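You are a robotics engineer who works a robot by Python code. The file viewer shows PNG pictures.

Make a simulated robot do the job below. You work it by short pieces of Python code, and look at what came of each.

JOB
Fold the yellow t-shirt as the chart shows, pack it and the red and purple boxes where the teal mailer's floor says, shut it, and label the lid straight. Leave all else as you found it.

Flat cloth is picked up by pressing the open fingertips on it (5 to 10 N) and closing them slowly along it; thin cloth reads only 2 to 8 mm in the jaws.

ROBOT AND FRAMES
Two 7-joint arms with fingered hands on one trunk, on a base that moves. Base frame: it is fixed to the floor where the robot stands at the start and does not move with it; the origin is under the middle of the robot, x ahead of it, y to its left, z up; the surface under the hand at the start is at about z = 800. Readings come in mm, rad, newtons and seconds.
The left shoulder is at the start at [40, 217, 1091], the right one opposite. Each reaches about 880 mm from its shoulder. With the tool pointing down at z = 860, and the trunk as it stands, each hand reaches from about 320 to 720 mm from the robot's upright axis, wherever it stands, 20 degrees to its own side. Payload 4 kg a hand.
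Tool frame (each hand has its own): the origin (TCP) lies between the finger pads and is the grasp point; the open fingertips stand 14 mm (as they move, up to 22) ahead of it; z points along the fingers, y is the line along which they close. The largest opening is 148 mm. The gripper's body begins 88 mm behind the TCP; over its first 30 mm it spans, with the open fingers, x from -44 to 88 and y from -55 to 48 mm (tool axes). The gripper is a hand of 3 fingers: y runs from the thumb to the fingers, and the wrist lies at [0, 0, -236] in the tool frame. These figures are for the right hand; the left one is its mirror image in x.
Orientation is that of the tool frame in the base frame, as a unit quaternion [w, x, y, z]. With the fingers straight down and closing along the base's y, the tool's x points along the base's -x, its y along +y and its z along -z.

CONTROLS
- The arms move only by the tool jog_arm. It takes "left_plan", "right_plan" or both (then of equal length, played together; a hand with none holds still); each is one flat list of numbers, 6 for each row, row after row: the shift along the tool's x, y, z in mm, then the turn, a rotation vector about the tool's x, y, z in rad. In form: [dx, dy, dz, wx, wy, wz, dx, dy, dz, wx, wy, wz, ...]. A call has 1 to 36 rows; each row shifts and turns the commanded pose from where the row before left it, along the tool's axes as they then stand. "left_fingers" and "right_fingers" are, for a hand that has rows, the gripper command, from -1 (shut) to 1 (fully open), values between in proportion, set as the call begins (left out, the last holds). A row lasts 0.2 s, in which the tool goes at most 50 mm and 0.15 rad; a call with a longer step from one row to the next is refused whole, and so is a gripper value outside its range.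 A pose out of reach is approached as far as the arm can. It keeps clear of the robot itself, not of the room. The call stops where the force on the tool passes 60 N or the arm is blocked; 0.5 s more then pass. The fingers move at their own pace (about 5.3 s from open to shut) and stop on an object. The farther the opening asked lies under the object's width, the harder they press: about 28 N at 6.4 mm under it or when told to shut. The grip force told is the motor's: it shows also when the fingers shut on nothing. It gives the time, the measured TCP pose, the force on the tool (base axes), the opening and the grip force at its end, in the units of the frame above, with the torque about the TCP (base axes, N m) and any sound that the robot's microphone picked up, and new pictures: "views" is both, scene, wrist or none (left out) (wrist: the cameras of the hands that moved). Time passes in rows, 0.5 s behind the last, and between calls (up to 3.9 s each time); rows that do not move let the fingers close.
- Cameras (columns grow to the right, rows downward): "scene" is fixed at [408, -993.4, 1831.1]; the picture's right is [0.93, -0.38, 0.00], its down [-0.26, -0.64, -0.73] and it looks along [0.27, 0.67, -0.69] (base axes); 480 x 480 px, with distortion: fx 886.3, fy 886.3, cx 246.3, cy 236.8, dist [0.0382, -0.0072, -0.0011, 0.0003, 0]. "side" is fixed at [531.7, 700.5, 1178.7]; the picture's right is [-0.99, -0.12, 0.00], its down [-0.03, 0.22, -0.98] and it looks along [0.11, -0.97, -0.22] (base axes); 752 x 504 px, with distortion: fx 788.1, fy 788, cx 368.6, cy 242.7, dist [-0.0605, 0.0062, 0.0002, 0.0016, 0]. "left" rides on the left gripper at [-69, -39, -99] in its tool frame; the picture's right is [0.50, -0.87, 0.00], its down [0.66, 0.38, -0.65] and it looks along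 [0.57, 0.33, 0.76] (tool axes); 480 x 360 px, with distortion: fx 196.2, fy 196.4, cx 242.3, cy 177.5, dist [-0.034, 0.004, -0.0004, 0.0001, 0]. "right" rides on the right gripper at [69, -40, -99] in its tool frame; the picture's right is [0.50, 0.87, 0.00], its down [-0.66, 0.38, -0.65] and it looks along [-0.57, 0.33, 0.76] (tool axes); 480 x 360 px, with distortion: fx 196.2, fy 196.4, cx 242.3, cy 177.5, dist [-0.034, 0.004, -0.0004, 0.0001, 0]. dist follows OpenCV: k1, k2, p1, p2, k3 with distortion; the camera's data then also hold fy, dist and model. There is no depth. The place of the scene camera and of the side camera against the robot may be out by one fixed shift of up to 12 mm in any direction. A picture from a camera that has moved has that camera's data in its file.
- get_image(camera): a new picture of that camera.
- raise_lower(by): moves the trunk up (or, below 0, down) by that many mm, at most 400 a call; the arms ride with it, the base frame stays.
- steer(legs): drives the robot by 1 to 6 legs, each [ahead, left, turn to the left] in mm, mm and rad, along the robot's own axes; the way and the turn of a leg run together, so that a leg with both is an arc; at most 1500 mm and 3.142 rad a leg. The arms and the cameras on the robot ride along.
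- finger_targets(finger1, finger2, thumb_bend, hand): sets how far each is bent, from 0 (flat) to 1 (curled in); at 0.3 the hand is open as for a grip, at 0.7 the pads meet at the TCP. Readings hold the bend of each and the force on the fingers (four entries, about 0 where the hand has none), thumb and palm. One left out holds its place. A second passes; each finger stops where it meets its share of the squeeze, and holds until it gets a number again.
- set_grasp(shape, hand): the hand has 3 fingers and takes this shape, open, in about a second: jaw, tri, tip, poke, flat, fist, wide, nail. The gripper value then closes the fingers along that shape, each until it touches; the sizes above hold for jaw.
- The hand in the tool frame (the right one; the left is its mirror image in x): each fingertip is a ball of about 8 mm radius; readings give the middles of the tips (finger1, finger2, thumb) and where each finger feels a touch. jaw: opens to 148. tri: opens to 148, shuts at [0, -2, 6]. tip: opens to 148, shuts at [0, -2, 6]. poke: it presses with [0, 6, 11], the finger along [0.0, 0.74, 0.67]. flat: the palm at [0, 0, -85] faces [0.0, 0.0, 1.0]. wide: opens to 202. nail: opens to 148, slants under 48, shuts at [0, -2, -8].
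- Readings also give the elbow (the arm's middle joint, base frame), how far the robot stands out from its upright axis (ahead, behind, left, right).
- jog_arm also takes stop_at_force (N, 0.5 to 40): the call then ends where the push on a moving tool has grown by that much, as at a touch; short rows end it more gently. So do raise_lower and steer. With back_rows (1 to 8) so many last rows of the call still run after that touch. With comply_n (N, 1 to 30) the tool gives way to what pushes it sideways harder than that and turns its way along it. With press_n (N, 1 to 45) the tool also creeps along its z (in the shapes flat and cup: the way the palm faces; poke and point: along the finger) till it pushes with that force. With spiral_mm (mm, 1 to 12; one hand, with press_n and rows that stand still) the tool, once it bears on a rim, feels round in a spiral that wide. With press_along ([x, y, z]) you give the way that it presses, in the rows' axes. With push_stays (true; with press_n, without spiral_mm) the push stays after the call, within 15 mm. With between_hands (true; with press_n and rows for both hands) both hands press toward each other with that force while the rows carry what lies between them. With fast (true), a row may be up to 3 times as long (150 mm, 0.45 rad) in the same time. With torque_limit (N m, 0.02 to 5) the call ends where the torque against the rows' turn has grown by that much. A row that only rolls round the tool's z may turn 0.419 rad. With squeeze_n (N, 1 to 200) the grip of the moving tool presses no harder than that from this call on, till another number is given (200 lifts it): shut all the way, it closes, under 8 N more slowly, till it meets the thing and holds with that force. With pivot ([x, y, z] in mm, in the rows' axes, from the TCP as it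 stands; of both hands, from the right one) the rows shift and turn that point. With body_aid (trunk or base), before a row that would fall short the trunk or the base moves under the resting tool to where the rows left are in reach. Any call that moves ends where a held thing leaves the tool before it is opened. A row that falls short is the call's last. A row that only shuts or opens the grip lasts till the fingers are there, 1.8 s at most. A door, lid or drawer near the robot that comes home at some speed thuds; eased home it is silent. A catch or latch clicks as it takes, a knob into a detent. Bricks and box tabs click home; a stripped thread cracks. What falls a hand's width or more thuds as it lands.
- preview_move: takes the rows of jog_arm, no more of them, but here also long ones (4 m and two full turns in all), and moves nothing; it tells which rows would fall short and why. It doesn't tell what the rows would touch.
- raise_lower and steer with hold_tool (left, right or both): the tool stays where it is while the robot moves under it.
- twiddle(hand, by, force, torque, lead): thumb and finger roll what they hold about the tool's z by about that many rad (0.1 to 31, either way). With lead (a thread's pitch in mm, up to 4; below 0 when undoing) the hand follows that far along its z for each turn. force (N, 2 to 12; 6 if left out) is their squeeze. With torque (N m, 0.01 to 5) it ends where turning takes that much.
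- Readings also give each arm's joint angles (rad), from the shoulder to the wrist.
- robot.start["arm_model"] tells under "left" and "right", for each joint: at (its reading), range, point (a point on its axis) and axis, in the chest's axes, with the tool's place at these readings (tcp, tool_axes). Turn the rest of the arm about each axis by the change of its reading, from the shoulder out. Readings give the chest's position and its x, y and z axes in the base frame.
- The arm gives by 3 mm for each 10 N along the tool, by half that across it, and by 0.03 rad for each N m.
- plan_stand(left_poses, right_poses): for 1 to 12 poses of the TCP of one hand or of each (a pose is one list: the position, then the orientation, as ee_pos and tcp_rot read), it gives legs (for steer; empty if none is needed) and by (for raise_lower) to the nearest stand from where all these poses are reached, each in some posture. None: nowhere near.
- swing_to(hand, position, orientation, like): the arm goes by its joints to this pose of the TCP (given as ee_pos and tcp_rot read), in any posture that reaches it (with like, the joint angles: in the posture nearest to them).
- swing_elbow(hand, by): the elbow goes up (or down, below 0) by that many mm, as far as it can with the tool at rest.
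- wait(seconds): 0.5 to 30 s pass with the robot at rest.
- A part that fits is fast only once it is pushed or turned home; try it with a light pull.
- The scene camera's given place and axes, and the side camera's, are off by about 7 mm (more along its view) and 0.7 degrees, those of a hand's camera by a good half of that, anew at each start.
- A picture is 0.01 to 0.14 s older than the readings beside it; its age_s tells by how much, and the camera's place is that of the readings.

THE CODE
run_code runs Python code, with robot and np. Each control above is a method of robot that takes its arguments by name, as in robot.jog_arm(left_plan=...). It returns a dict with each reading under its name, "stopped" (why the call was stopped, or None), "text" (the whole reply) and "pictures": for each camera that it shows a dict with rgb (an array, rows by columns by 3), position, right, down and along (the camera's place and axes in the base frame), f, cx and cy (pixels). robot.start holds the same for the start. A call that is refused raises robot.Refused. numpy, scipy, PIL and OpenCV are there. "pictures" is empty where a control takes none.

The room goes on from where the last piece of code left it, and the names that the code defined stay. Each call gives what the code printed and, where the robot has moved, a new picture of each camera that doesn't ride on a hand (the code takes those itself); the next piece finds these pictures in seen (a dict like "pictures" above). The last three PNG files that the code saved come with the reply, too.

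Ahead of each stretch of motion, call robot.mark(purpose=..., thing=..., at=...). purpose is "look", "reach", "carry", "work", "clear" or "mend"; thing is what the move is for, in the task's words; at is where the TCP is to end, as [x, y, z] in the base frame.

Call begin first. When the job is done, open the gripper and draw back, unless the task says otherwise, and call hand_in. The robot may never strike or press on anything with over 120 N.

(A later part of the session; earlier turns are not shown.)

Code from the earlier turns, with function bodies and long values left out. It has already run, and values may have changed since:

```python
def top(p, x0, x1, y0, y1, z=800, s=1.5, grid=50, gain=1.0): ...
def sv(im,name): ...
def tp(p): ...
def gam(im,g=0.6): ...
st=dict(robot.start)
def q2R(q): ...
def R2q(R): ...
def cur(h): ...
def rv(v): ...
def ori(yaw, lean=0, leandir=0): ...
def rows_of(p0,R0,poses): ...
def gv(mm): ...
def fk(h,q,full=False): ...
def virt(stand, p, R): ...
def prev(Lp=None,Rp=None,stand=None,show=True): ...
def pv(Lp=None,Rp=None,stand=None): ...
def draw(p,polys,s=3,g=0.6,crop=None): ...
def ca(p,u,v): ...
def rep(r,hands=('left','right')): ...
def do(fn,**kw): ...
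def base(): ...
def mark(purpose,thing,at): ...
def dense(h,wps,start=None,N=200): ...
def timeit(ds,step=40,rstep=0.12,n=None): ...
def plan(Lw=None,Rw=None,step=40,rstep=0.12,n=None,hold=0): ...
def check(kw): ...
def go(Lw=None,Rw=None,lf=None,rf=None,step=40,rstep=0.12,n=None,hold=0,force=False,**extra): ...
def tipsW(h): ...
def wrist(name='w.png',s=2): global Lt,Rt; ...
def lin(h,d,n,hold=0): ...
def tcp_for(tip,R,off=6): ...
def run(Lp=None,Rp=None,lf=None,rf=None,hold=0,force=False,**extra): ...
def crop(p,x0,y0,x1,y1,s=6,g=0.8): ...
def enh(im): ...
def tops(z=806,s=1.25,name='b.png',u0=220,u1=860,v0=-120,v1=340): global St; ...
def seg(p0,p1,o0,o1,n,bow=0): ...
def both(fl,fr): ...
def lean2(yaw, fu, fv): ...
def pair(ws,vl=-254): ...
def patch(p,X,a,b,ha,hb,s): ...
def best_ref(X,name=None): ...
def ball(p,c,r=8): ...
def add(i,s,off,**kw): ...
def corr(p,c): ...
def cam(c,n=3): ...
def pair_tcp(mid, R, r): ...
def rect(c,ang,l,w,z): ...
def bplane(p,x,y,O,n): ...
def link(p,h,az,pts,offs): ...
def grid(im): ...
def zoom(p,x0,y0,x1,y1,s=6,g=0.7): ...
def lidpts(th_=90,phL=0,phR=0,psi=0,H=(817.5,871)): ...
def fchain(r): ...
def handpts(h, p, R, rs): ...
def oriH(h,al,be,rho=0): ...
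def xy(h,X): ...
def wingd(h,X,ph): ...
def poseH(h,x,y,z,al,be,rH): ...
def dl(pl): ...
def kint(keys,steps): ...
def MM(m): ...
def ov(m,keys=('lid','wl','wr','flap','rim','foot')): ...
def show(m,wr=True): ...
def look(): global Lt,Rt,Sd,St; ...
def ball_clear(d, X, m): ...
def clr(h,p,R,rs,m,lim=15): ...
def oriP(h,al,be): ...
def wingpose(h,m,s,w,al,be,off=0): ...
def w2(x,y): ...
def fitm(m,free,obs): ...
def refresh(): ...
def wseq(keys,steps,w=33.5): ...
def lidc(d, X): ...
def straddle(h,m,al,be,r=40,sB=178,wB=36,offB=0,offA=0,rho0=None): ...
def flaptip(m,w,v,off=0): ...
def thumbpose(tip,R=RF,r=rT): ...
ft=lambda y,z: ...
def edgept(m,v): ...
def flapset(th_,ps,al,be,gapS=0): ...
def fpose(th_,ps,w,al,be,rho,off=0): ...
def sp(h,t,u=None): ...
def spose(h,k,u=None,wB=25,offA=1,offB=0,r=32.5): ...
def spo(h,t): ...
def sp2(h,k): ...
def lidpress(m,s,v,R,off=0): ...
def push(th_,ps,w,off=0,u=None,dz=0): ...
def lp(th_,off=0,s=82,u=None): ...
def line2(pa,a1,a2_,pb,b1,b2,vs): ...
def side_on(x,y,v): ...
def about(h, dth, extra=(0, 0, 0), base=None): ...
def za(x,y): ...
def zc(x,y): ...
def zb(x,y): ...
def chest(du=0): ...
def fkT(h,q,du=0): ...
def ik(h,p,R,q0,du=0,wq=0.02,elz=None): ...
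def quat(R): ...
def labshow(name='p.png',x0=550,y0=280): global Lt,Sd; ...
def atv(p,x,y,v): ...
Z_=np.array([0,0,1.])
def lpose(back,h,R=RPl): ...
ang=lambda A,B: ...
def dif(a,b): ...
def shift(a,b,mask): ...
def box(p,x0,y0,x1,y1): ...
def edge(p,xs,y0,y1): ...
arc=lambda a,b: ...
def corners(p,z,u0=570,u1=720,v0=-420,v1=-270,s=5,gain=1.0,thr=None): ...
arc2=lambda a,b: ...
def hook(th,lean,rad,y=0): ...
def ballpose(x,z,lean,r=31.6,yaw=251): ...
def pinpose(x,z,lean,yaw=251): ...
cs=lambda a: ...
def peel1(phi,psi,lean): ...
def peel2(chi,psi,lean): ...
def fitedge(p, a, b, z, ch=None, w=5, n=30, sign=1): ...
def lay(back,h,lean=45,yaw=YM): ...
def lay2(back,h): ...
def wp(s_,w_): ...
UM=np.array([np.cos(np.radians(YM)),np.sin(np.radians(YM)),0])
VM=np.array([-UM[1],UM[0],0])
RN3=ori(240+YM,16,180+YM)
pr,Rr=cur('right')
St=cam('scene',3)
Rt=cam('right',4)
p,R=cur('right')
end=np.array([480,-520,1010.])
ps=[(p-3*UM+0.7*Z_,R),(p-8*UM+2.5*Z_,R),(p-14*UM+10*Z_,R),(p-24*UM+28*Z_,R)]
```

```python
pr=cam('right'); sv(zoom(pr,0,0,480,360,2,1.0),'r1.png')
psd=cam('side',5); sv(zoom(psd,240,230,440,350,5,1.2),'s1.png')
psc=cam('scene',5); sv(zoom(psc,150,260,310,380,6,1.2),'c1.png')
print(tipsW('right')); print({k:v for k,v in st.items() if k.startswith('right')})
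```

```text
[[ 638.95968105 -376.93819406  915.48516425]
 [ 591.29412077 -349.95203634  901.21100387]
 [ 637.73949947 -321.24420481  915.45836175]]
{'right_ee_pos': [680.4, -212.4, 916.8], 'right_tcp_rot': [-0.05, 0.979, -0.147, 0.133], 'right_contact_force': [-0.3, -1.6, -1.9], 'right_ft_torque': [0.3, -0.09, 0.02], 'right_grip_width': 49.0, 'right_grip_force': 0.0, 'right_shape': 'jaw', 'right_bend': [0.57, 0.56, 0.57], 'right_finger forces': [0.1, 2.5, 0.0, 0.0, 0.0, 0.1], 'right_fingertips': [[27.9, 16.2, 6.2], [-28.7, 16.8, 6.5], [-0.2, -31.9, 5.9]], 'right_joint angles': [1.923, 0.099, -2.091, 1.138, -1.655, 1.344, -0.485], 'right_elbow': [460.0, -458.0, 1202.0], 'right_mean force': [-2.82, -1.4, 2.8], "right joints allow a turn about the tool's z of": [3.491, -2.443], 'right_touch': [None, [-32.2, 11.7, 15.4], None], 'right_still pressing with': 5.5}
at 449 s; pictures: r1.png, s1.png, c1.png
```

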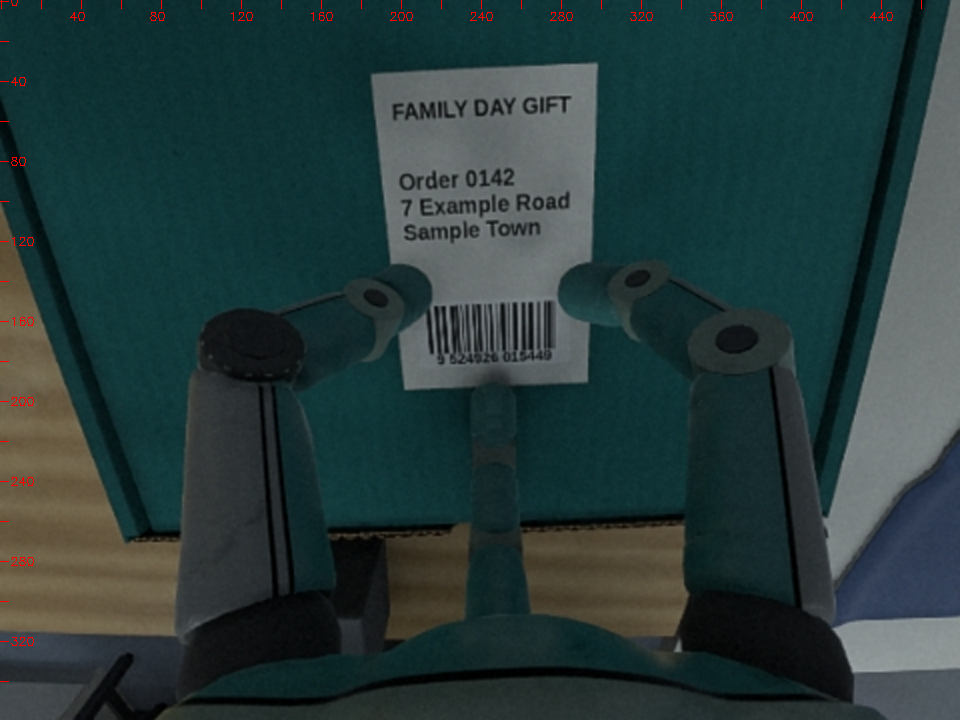

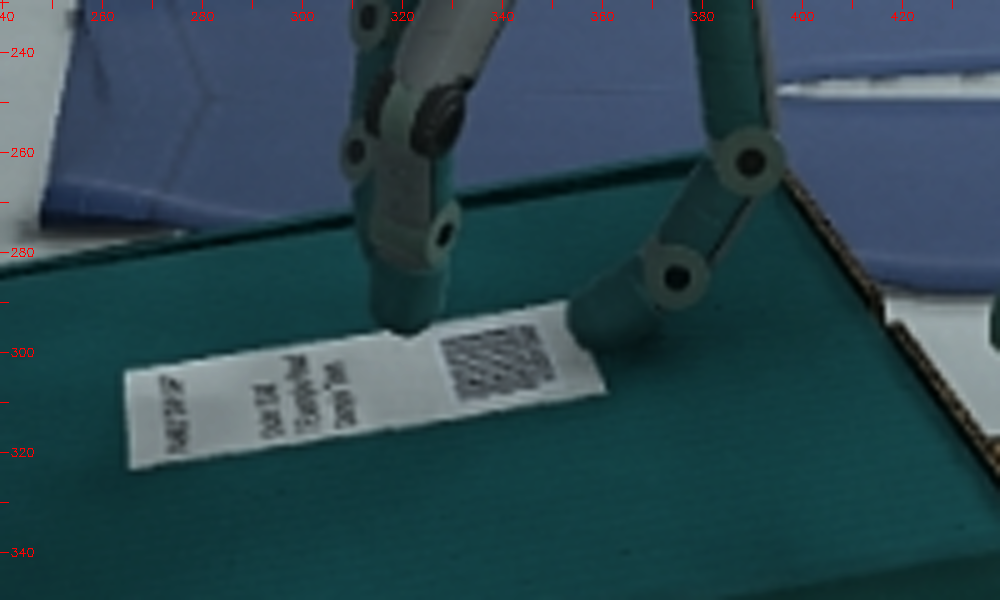

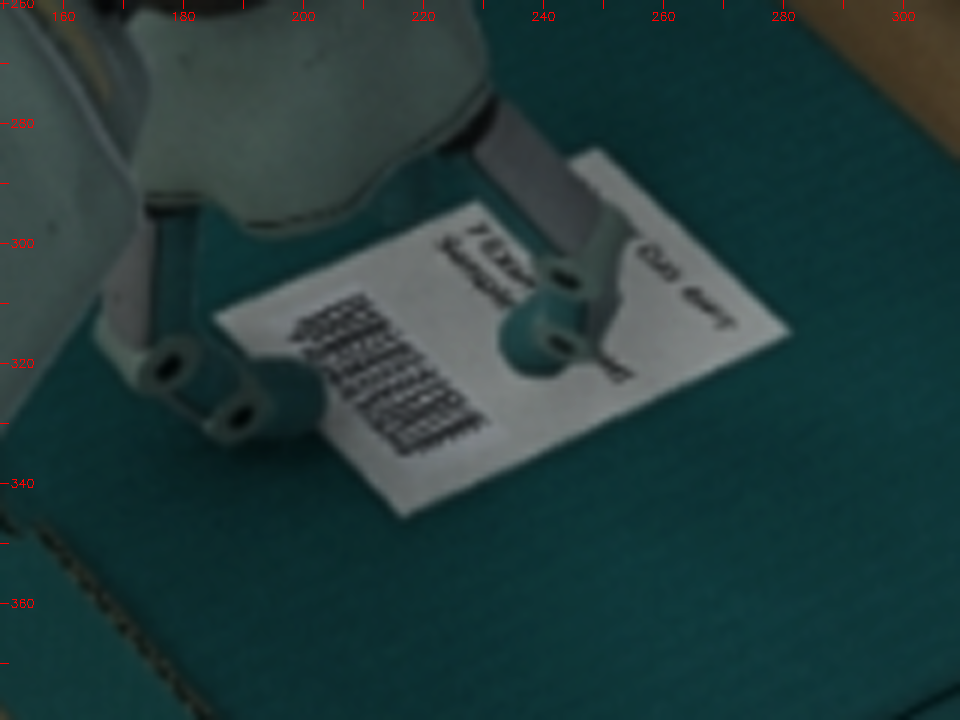

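```python
p1,R1=cur('right')
p0=np.array([643.9,-348.6,891.0])
mark('mend','teal mailer',p0)
ps=[]
for a,b in [(0.15,0.1),(0.35,0.25),(0.55,0.42),(0.72,0.58),(0.86,0.73),(0.95,0.86),(1,0.95),(1,1)]:
    q=p1.copy(); q[:2]+= (p0-p1)[:2]*a; q[2]+=(p0-p1)[2]*b
    ps.append((q,RN3))
r=run(None,ps,hold=2)
print(tipsW('right'))
pr=cam('right'); sv(zoom(pr,0,0,480,360,2,1.0),'r1.png')
psd=cam('side',5); sv(zoom(psd,160,230,480,460,3,1.2),'s1.png')
psc=cam('scene',5); sv(top(psc,500,860,-540,-160,z=868,s=2.2,gain=1.3),'c1.png')
```

```text
t 451.6 stopped None
left p [ 500.2 -130.9 1004.4] z [ 0.37 -0.53 -0.76] y [-0.44  0.63 -0.64] F [ 0.5  1.7 -0.1] w 111.8 gf 0.1 ff [0.0, 0.0, 0.0, 0.0, 0.0, 0.0] elb [ 195.  147. 1284.]
right p [ 644.1 -347.9  891.2] z [ 0.27  0.   -0.96] y [-0.47 -0.87 -0.14] F [-0.9 -0.8 -1.5] w 48.5 gf 0.0 ff [0.1, 2.0, 0.0, 0.0, 0.0, 0.0] elb [ 363. -526. 1173.]
  > left_mean force: [0.14, 1.78, 0.22]
  > right_mean force: [-0.62, -0.86, -1.52]
  > right_touch: [-, [-25.0, 20.8, 14.2], -]
  > right joints allow a turn about the tool's z of: [3.665, -2.269]
[[ 661.67246635 -375.66353714  889.61744565]
 [ 615.3288748  -348.49236444  876.4972743 ]
 [ 660.53428596 -319.96814086  889.81078141]]
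at 452 s; pictures: scene, side, r1.png, s1.png, c1.png
```

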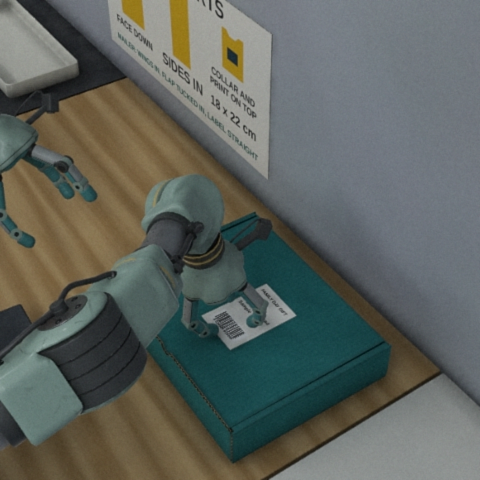

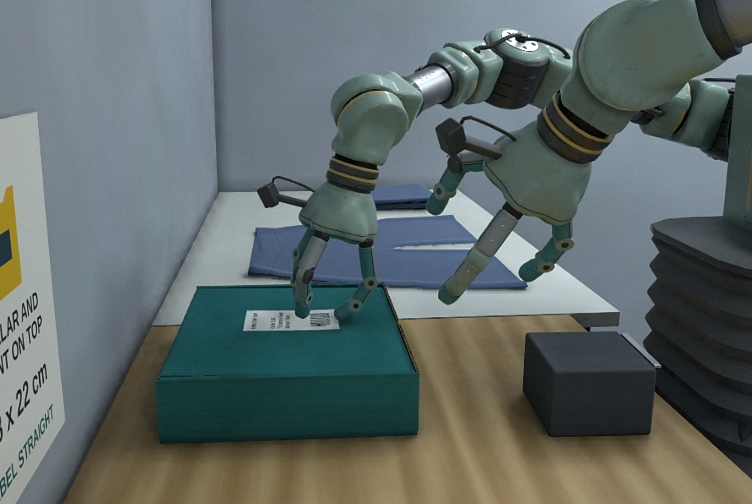

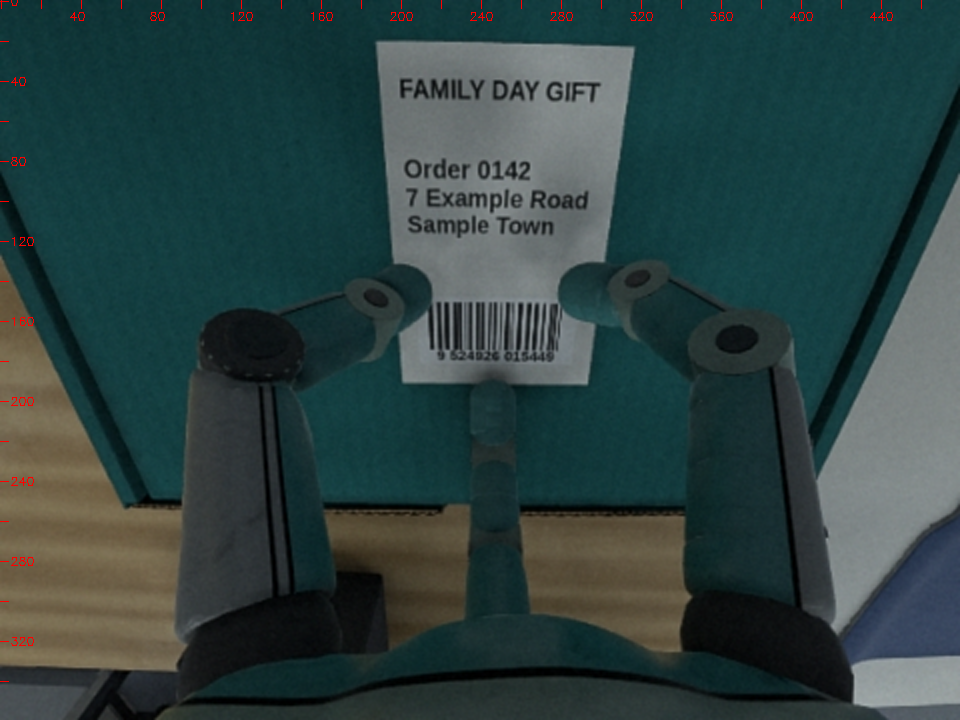

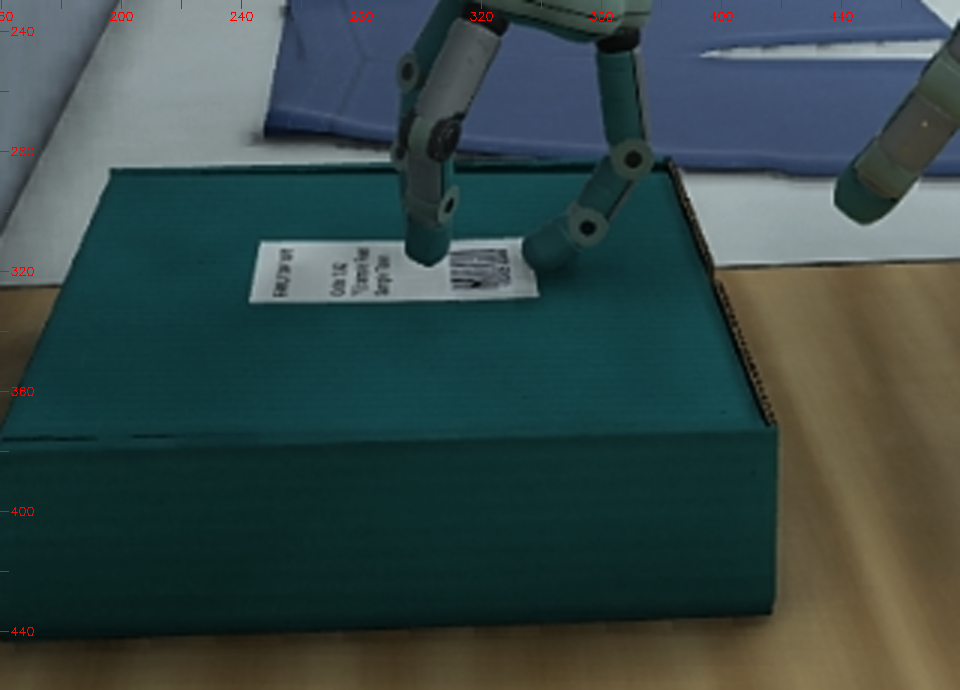

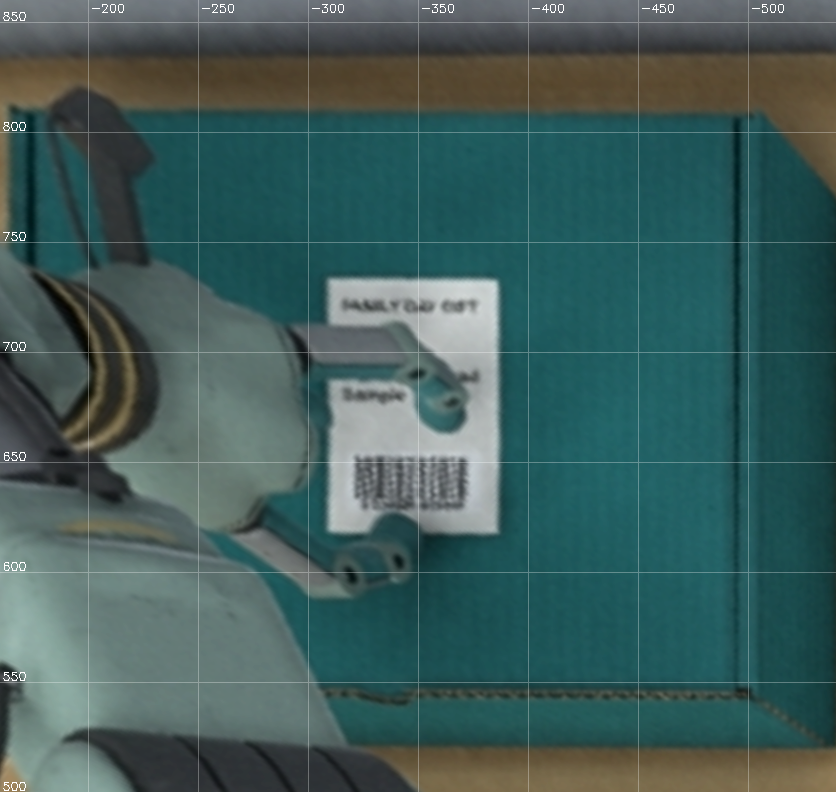

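```python
from scipy.spatial.transform import Rotation as Rot
p1,R1=cur('right')
t=tipsW('right'); piv=t[1].copy()
def rock(a,dz=0):
    Q=Rot.from_rotvec(np.radians(a)*np.array([0,1.,0])).as_matrix()
    return (piv+Q@(p1-piv)+dz*Z_, Q@R1), (piv+(Q@(t-piv).T).T+dz*Z_)
for a in (14,16,18): print(a, rock(a)[1].round(1).tolist(), rock(a)[0][1][:,2].round(2))
ps=[rock(a,dz)[0] for a,dz in ((3,0.1),(7,0.3),(11,0.5),(14,0.6),(16,0.6),(17.5,0.6))]
mark('mend','label on the lid',ps[-1][0])
r=run(None,ps,hold=2)
print(tipsW('right'))
pr=cam('right'); sv(zoom(pr,120,0,360,240,4,1.0),'r1.png')
psd=cam('side',5); sv(zoom(psd,220,260,400,360,5,1.2),'s1.png')
```

```text
14 [[663.5, -375.7, 878.0], [615.3, -348.5, 876.5], [662.4, -320.0, 878.5]] [ 0.03  0.   -1.  ]
16 [[663.5, -375.7, 876.3], [615.3, -348.5, 876.5], [662.5, -320.0, 876.8]] [-0.  0. -1.]
18 [[663.5, -375.7, 874.7], [615.3, -348.5, 876.5], [662.4, -320.0, 875.2]] [-0.04  0.   -1.  ]
['right hand would fall short: row 4 (row 4: the arm is stretched; short by 2.0 mm and 0.052 rad; no clear posture reaches the last pose from here; it does with the base 100.0 mm ahead and 0.0 to the left; it does with the tool turned by [0.506, -0.157, -0.017] rad about the base axes; with body_aid the robot looks for a place from which the rows are in reach)']
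Traceback (most recent call last):
  File "code209", line 10, in <module>
    r=run(None,ps,hold=2)
  File "code17", line 11, in run
    if not check(kw) and not force: raise RuntimeError('not in reach')
                                    ^^^^^^^^^^^^^^^^^^^^^^^^^^^^^^^^^^
RuntimeError: not in reach
at 452 s; pictures: scene, side
```

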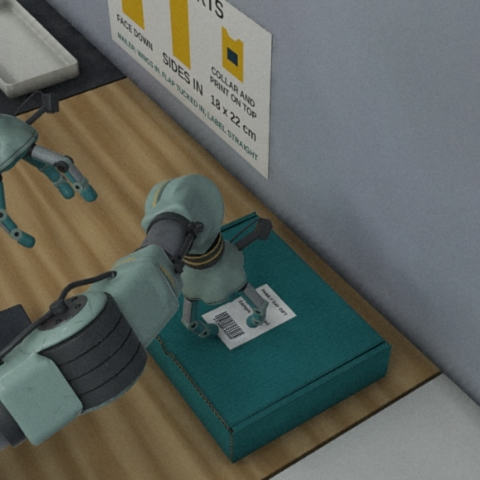

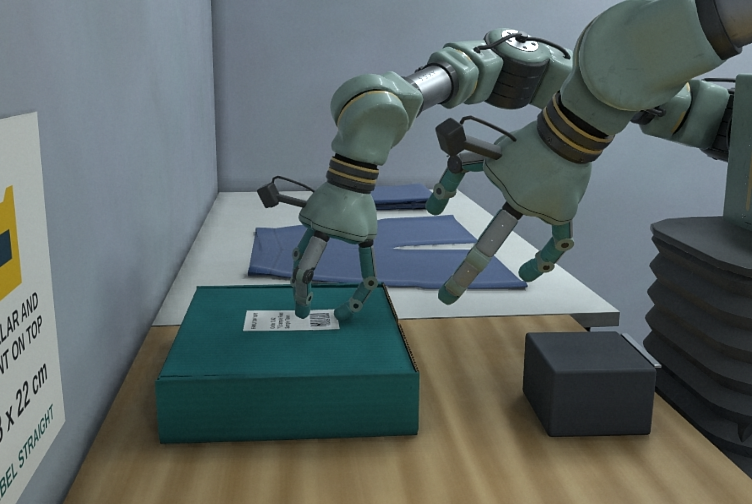

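```python
pl,Rl=cur('left'); tl=tipsW('left'); print(pl, tl.round(1), st['left_shape'])
i=np.argmin(tl[:,2]); off=tl[i]-pl
for tgt in ([585,-235,876.],[600,-260,876.],[630,-240,876.]):
    q=np.array(tgt)-off
    print(tgt,q.round(1),(tl-pl+q).round(0).tolist(),'cam',(q+Rl@np.array([-69,-39,-99.])).round(0),'wrist',(q+Rl@np.array([0,0,-236.])).round(0))
    print(check(plan([(q+30*Z_,Rl),(q,Rl)],None,40,0.12,None,0)))
pr_,Rr_=cur('right'); print('rcam',pr_+Rr_@np.array([69,-40,-99.]),'rwrist',pr_+Rr_@np.array([0,0,-236.]))
```

```text
[ 500.2233552  -130.86193072 1004.4       ] [[ 533.2  -82.6  979.2]
 [ 443.6 -146.3  980.3]
 [ 530.  -172.9 1039.2]] jaw
[585, -235, 876.0] [ 552.  -283.3  901.2] [[585.0, -235.0, 876.0], [495.0, -299.0, 877.0], [582.0, -325.0, 936.0]] cam [ 589. -216. 1002.] wrist [ 464. -159. 1082.]
True
[600, -260, 876.0] [ 567.  -308.3  901.2] [[600.0, -260.0, 876.0], [510.0, -324.0, 877.0], [597.0, -350.0, 936.0]] cam [ 604. -241. 1002.] wrist [ 479. -184. 1082.]
True
[630, -240, 876.0] [ 597.  -288.3  901.2] [[630.0, -240.0, 876.0], [540.0, -304.0, 877.0], [627.0, -330.0, 936.0]] cam [ 634. -221. 1002.] wrist [ 509. -164. 1082.]
True
rcam [ 693.91069264 -347.05002528 1008.1782052 ] rwrist [ 579.87250649 -348.75721517 1118.27987458]
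at 452 s; pictures: scene, side
```

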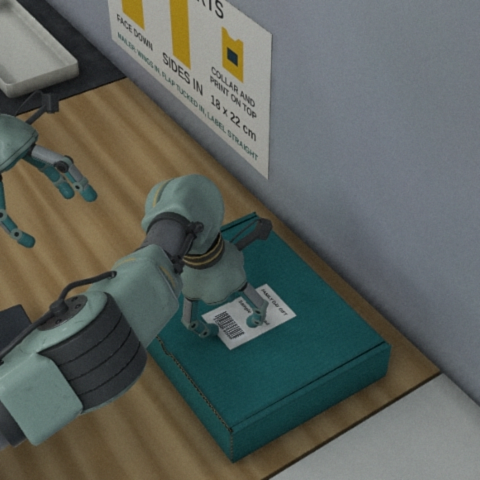

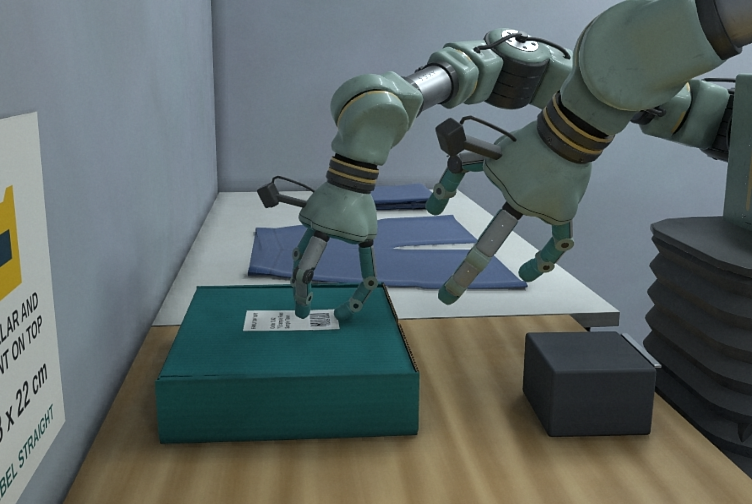

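```python
def rock2(a,d,dz=0):
    dv=np.array([np.cos(np.radians(d)),np.sin(np.radians(d)),0]); ax=np.cross(Z_,dv)
    Q=Rot.from_rotvec(np.radians(a)*ax).as_matrix()
    return (piv+Q@(p1-piv)+dz*Z_, Q@R1), (piv+(Q@(t-piv).T).T+dz*Z_)
for d in (-30,-45,-60,-70):
    for a in np.arange(10,30,0.25):
        if rock2(a,d)[1][0,2]<874.5: break
    ps=[rock2(a*f,d)[0] for f in (0.2,0.45,0.7,0.87,1)]
    print(d,a,rock2(a,d)[1].round(1).tolist(),check({'right_plan':rows_of(*cur('right'),ps)}))
```

```text
-30 16.0 [[663.0, -376.4, 874.3], [615.3, -348.5, 876.5], [662.9, -321.3, 882.4]] True
-45 16.5 [[662.8, -376.8, 874.3], [615.3, -348.5, 876.5], [662.9, -322.3, 885.9]] True
-60 18.25 [[662.6, -377.2, 874.3], [615.3, -348.5, 876.5], [662.7, -323.7, 889.8]] True
-70 20.25 [[662.4, -377.5, 874.5], [615.3, -348.5, 876.5], [662.4, -325.0, 892.9]] True
at 452 s; pictures: scene, side
```

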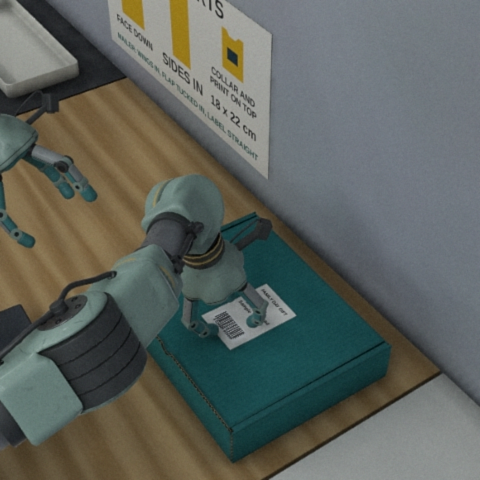

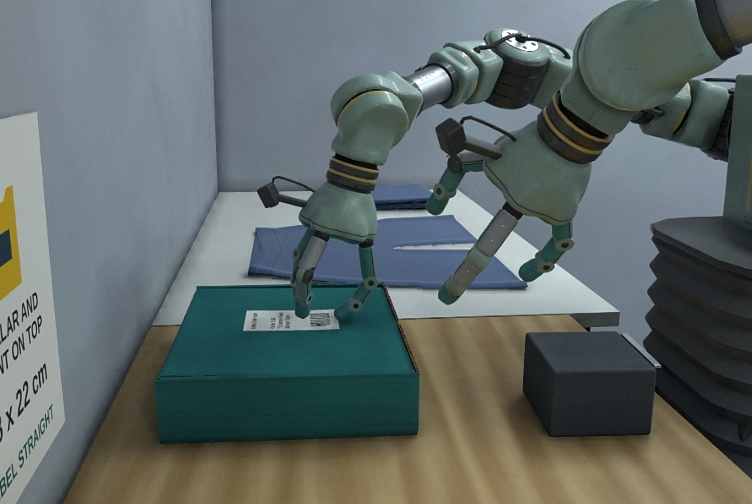

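```python
ps=[rock2(16.5*f,-33,dz)[0] for f,dz in ((0.2,0.0),(0.45,0.1),(0.7,0.2),(0.87,0.3),(1,0.3))]
mark('mend','label on the lid',ps[-1][0])
r=run(None,ps,hold=2)
print(tipsW('right'))
pr=cam('right'); sv(zoom(pr,120,0,360,240,4,1.0),'r1.png')
psd=cam('side',5); sv(zoom(psd,220,260,400,360,5,1.2),'s1.png')
```

```text
t 453.6 stopped None
left p [ 499.9 -131.  1004.4] z [ 0.37 -0.53 -0.77] y [-0.44  0.63 -0.64] F [0.4 1.5 0.4] w 111.8 gf 0.0 ff [0.0, 0.1, 0.0, 0.0, 0.0, 0.0] elb [ 196.  147. 1285.]
right p [ 648.5 -349.8  887.7] z [ 0.04  0.16 -0.99] y [-0.5  -0.85 -0.16] F [ 0.1 -2.9  3.5] w 48.0 gf 0.1 ff [4.0, 18.3, 0.0, 0.0, 0.0, 0.0] elb [ 362. -446. 1106.]
  > left_mean force: [0.19, 1.61, 0.1]
  > right_mean force: [0.28, -2.23, 3.14]
  > right_touch: [[24.9, 19.1, 14.9], [-28.0, 14.6, 13.9], -]
  > right joints allow a turn about the tool's z of: [0.0, 0.0]
[[ 664.64460343 -376.50717893  877.60979402]
 [ 617.79265866 -350.246213    880.87735271]
 [ 664.52467357 -321.59348371  886.97898258]]
at 454 s; pictures: scene, side, r1.png, s1.png
```

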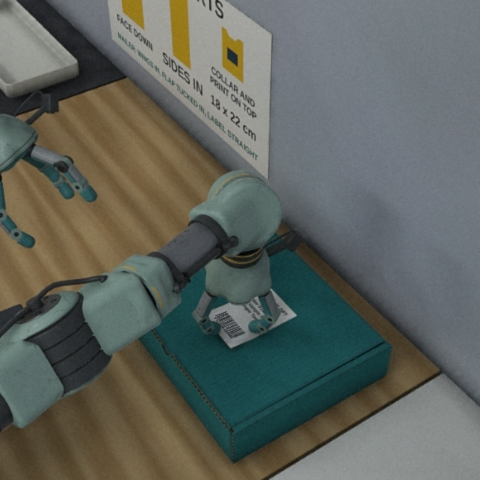

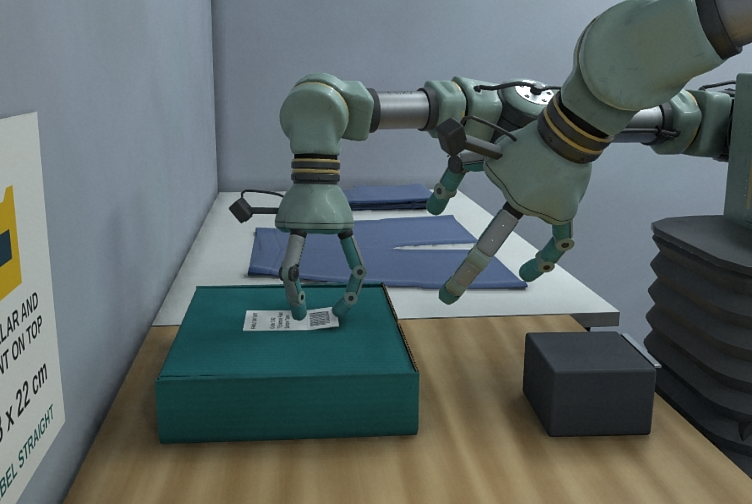

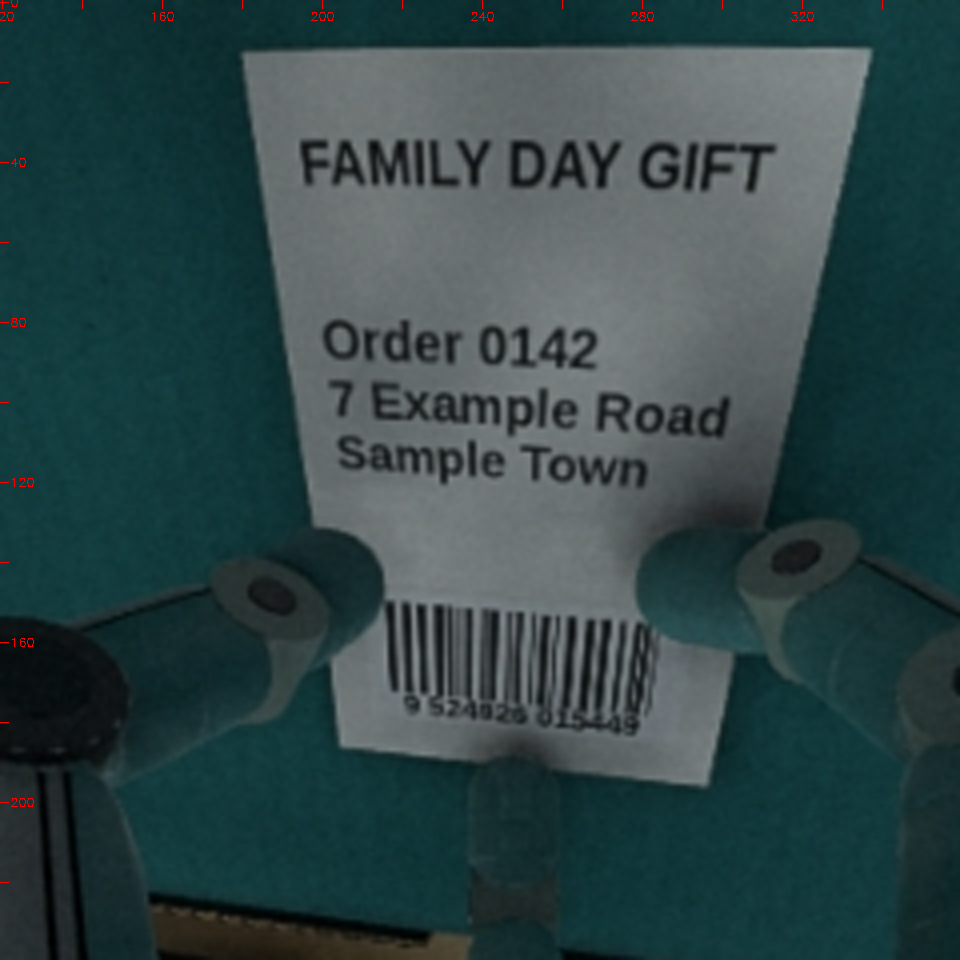

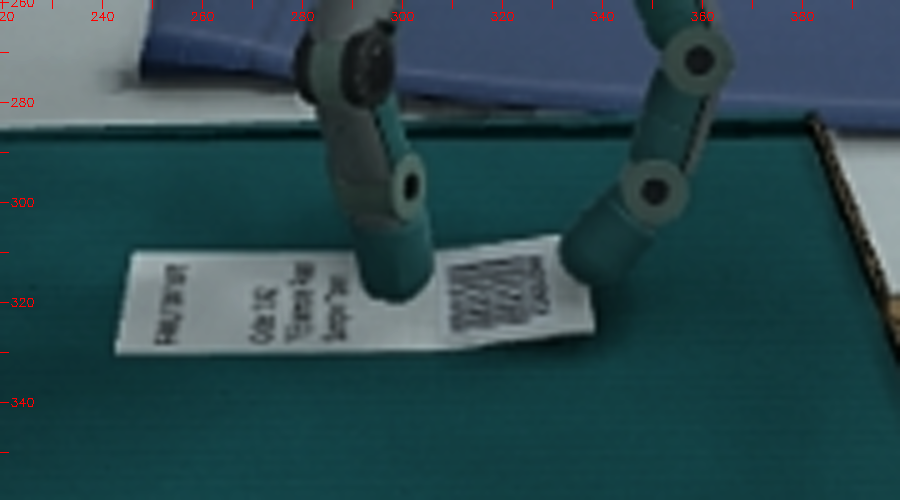

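```python
p2,R2=cur('right'); t2=tipsW('right')
Q=Rot.from_rotvec(np.radians(-1.5)*np.array([0,1.,0])).as_matrix()
q=t2[0]+Q@(p2-t2[0])-2.2*Z_
mark('mend','label on the lid',q)
r=run(None,[(q,Q@R2)],hold=1)
print(tipsW('right').round(1))
r=do('finger_targets',finger2=0.5,hand='right')
print(tipsW('right').round(1), st['right_bend'])
pr=cam('right'); sv(zoom(pr,120,0,360,240,4,1.0),'r1.png')
psd=cam('side',5); sv(zoom(psd,220,260,400,360,5,1.2),'s1.png')
```

```text
t 454.6 stopped None
left p [ 499.7 -131.  1004.7] z [ 0.37 -0.53 -0.76] y [-0.44  0.63 -0.64] F [0.8 1.9 0. ] w 111.8 gf 0.1 ff [0.0, 0.1, 0.0, 0.1, 0.1, 0.0] elb [ 196.  147. 1284.]
right p [ 648.8 -351.2  886.5] z [ 0.07  0.15 -0.99] y [-0.5  -0.85 -0.17] F [-0.8 -3.   6.9] w 48.3 gf 0.1 ff [7.7, 21.0, 0.0, 0.0, 0.1, 0.0] elb [ 368. -487. 1129.]
  > right_touch: [[22.7, 18.8, 15.2], [-27.3, 13.9, 14.2], -]
  > right joints allow a turn about the tool's z of: [4.014, -1.92]
[[ 664.5 -375.8  879. ]
 [ 616.2 -349.8  878.4]
 [ 664.8 -323.   886. ]]
t 456.0 stopped None
left p [ 499.9 -131.  1004.6] z [ 0.37 -0.53 -0.76] y [-0.44  0.63 -0.64] F [1.2 1.4 0. ] w 111.8 gf 0.0 ff [0.0, 0.0, 0.0, 0.0, 0.0, 0.0] elb [ 196.  147. 1284.]
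right p [ 649.  -350.8  885.8] z [ 0.06  0.16 -0.99] y [-0.5  -0.85 -0.17] F [ 0.4 -2.4  6.9] w 39.4 gf 2.7 ff [4.1, 3.0, 0.0, 0.1, 0.0, 0.0] elb [ 368. -487. 1128.]
  > left_mean force: [0.4, 1.74, 0.08]
  > right_mean force: [1.59, -2.38, 6.27]
  > right_touch: [[22.8, 18.9, 12.8], [-39.1, 28.1, 14.8], -]
[[ 664.8 -376.1  878.3]
 [ 601.8 -350.1  877.2]
 [ 665.1 -322.6  885.3]] [0.58, 0.49, 0.57]
at 456 s; pictures: scene, side, r1.png, s1.png
```

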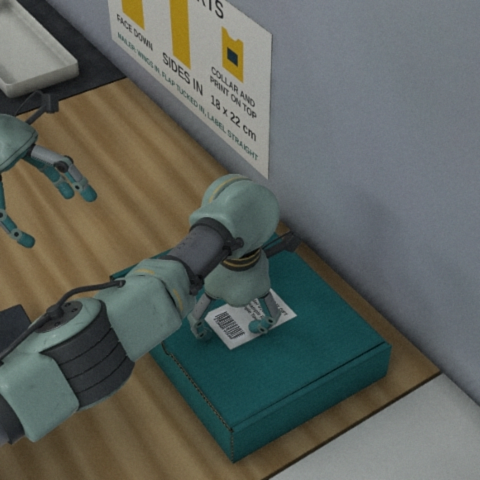

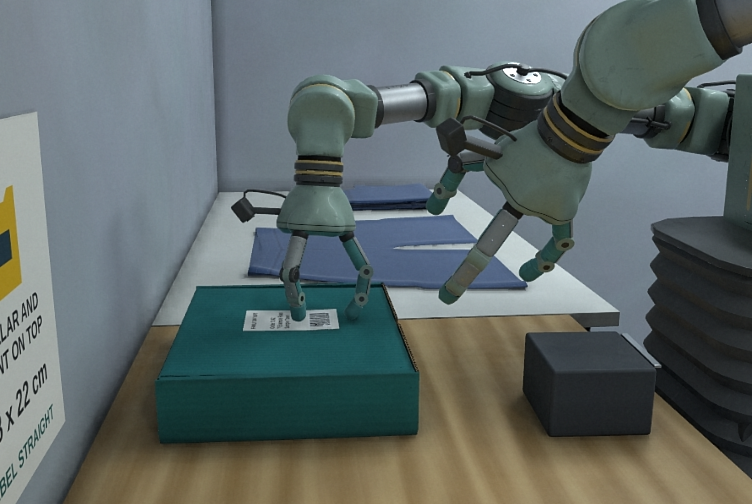

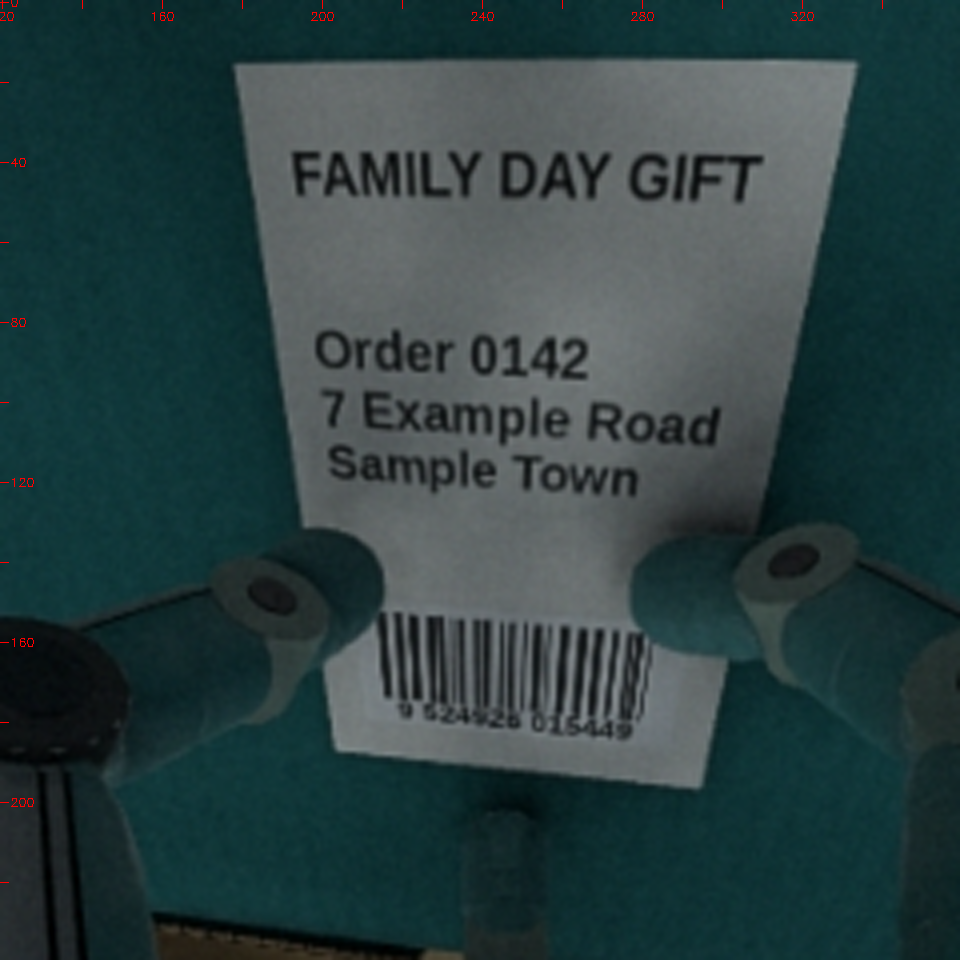

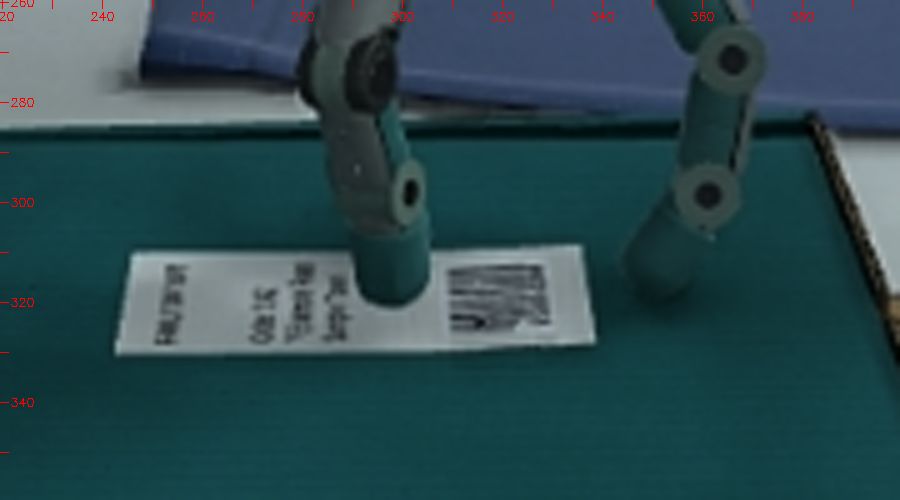

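```python
p2,R2=cur('right')
Rp=ori(241,3,181)
tgt=np.array([637.,-348,884.5])
print(Rp[:,2], check(plan(None,[(p2+9*Z_,R2),(tgt+9*Z_,Rp),(tgt-4*Z_,Rp)],20,0.06,None,0)))
for l in (4,5,6):
    Rq=ori(241,l,181); print(l,check(plan(None,[(p2+9*Z_,R2),(tgt+9*Z_,Rq),(tgt-4*Z_,Rq)],20,0.06,None,0)))
```

```text
[ 5.23279852e-02  9.13388380e-04 -9.98629535e-01] True
4 True
5 True
6 True
at 456 s; pictures: scene, side
```

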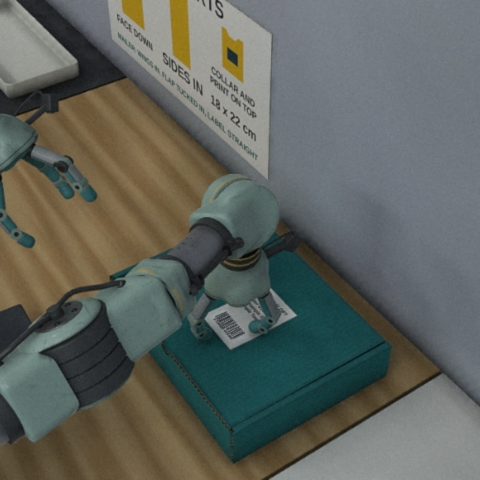

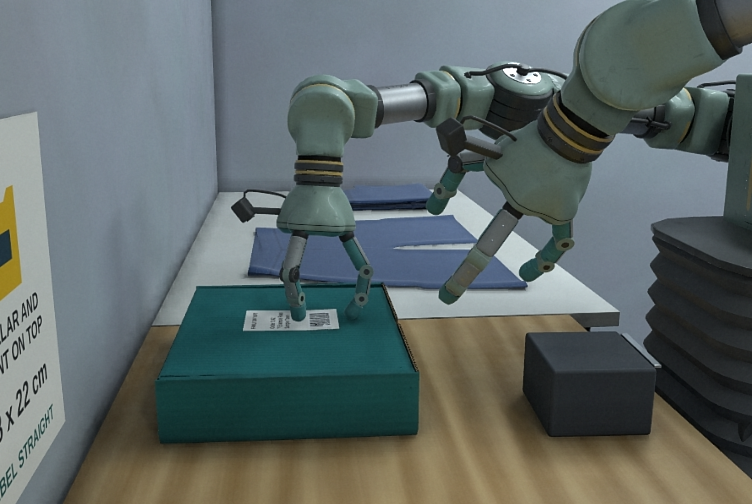

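```python
tgt=np.array([641.,-348,884.5])
for l in (1.5,2,3,4):
    Rp=ori(241,l,181)
    if check(plan(None,[(p2+9*Z_,R2),(tgt+9*Z_,Rp),(tgt-4*Z_,Rp)],20,0.06,None,0)): break
print('lean',l)
mark('mend','label on the lid',tgt)
run(None,[(p2+4*Z_,R2),(p2+9*Z_,R2)])
go(None,[(tgt+8*Z_,Rp)],rf=16,step=3,rstep=0.03,hold=1)
print(tipsW('right').round(1))
```

```text
['right hand would fall short: row 4 (row 4: the arm is stretched; short by 2.0 mm and 0.052 rad; no clear posture reaches the last pose from here; it does with the base 100.0 mm ahead and 0.0 to the left; it does with the tool turned by [0.122, -0.227, 0.0] rad about the base axes; with body_aid the robot looks for a place from which the rows are in reach)']
lean 2
t 457.2 stopped None
left p [ 500.2 -130.9 1004.4] z [ 0.37 -0.53 -0.76] y [-0.44  0.63 -0.64] F [0.6 1.5 0. ] w 111.8 gf 0.1 ff [0.0, 0.0, 0.0, 0.0, 0.0, 0.1] elb [ 195.  147. 1284.]
right p [ 648.6 -349.8  891.2] z [ 0.06  0.16 -0.98] y [-0.5  -0.85 -0.17] F [ 0.3 -0.3 -0.9] w 39.5 gf 0.0 ff [0.0, 0.1, 0.1, 0.1, 0.0, 0.0] elb [ 368. -488. 1132.]
  > right joints allow a turn about the tool's z of: [4.189, -1.92]
rows 9
t 459.6 stopped None
left p [ 500.2 -130.9 1004.2] z [ 0.37 -0.53 -0.76] y [-0.44  0.63 -0.64] F [0.8 1.8 0.4] w 111.8 gf 0.1 ff [0.0, 0.0, 0.1, 0.1, 0.0, 0.0] elb [ 197.  146. 1287.]
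right p [ 640.  -346.7  893. ] z [ 0.04  0.03 -1.  ] y [-0.48 -0.87 -0.05] F [-0.  -0.2 -1. ] w 15.4 gf 0.2 ff [0.0, 0.1, 0.0, 0.1, 0.0, 0.1] elb [ 360. -445. 1125.]
  > right joints allow a turn about the tool's z of: [0.0, 0.0]
[[ 649.2 -359.5  886.5]
 [ 624.4 -346.4  886.9]
 [ 648.  -331.1  888.5]]
at 460 s; pictures: scene, side
```

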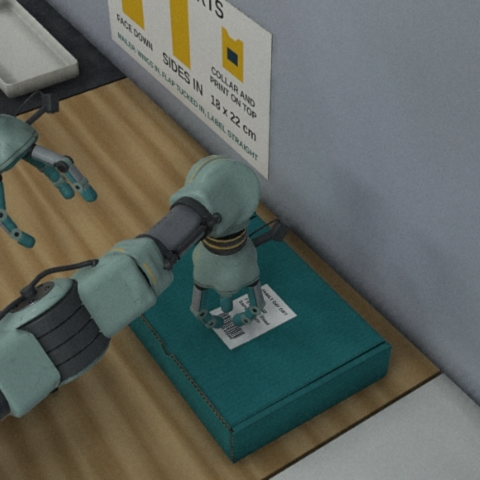

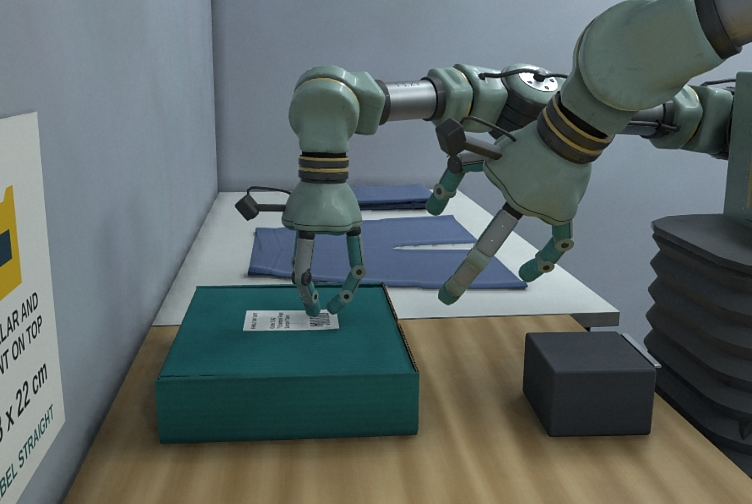

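```python
Rp=ori(241,4,181)
mark('work','label on the lid',[641,-347,882])
r=run(None,[(np.array([641,-347,889.]),Rp)],hold=11,press_n=14)
print(tipsW('right').round(1))
psd=cam('side',5); sv(zoom(psd,220,260,400,360,5,1.2),'s1.png')
```

```text
t 462.7 stopped None
left p [ 499.4 -130.9 1004.8] z [ 0.37 -0.53 -0.76] y [-0.44  0.63 -0.64] F [0.5 1.5 0.3] w 111.8 gf 0.1 ff [0.0, 0.0, 0.0, 0.0, 0.0, 0.0] elb [ 198.  146. 1286.]
right p [ 639.  -347.   883.3] z [ 0.07  0.   -1.  ] y [-0.49 -0.87 -0.04] F [-2.2 -0.8 13. ] w 15.7 gf 0.1 ff [0.7, 11.8, 0.0, 0.0, 0.9, 0.0] elb [ 364. -463. 1133.]
  > left_mean force: [0.39, 1.47, 0.26]
  > right_mean force: [-2.67, -0.88, 12.8]
  > right_touch: [[11.2, 13.6, 15.3], [-11.7, 6.0, 13.9], [-5.4, -18.4, 15.5]]
  > right joints allow a turn about the tool's z of: [4.014, -1.92]
[[ 647.  -361.3  878.5]
 [ 624.8 -347.1  877.3]
 [ 647.2 -331.6  878.6]]
at 463 s; pictures: scene, side, s1.png
```

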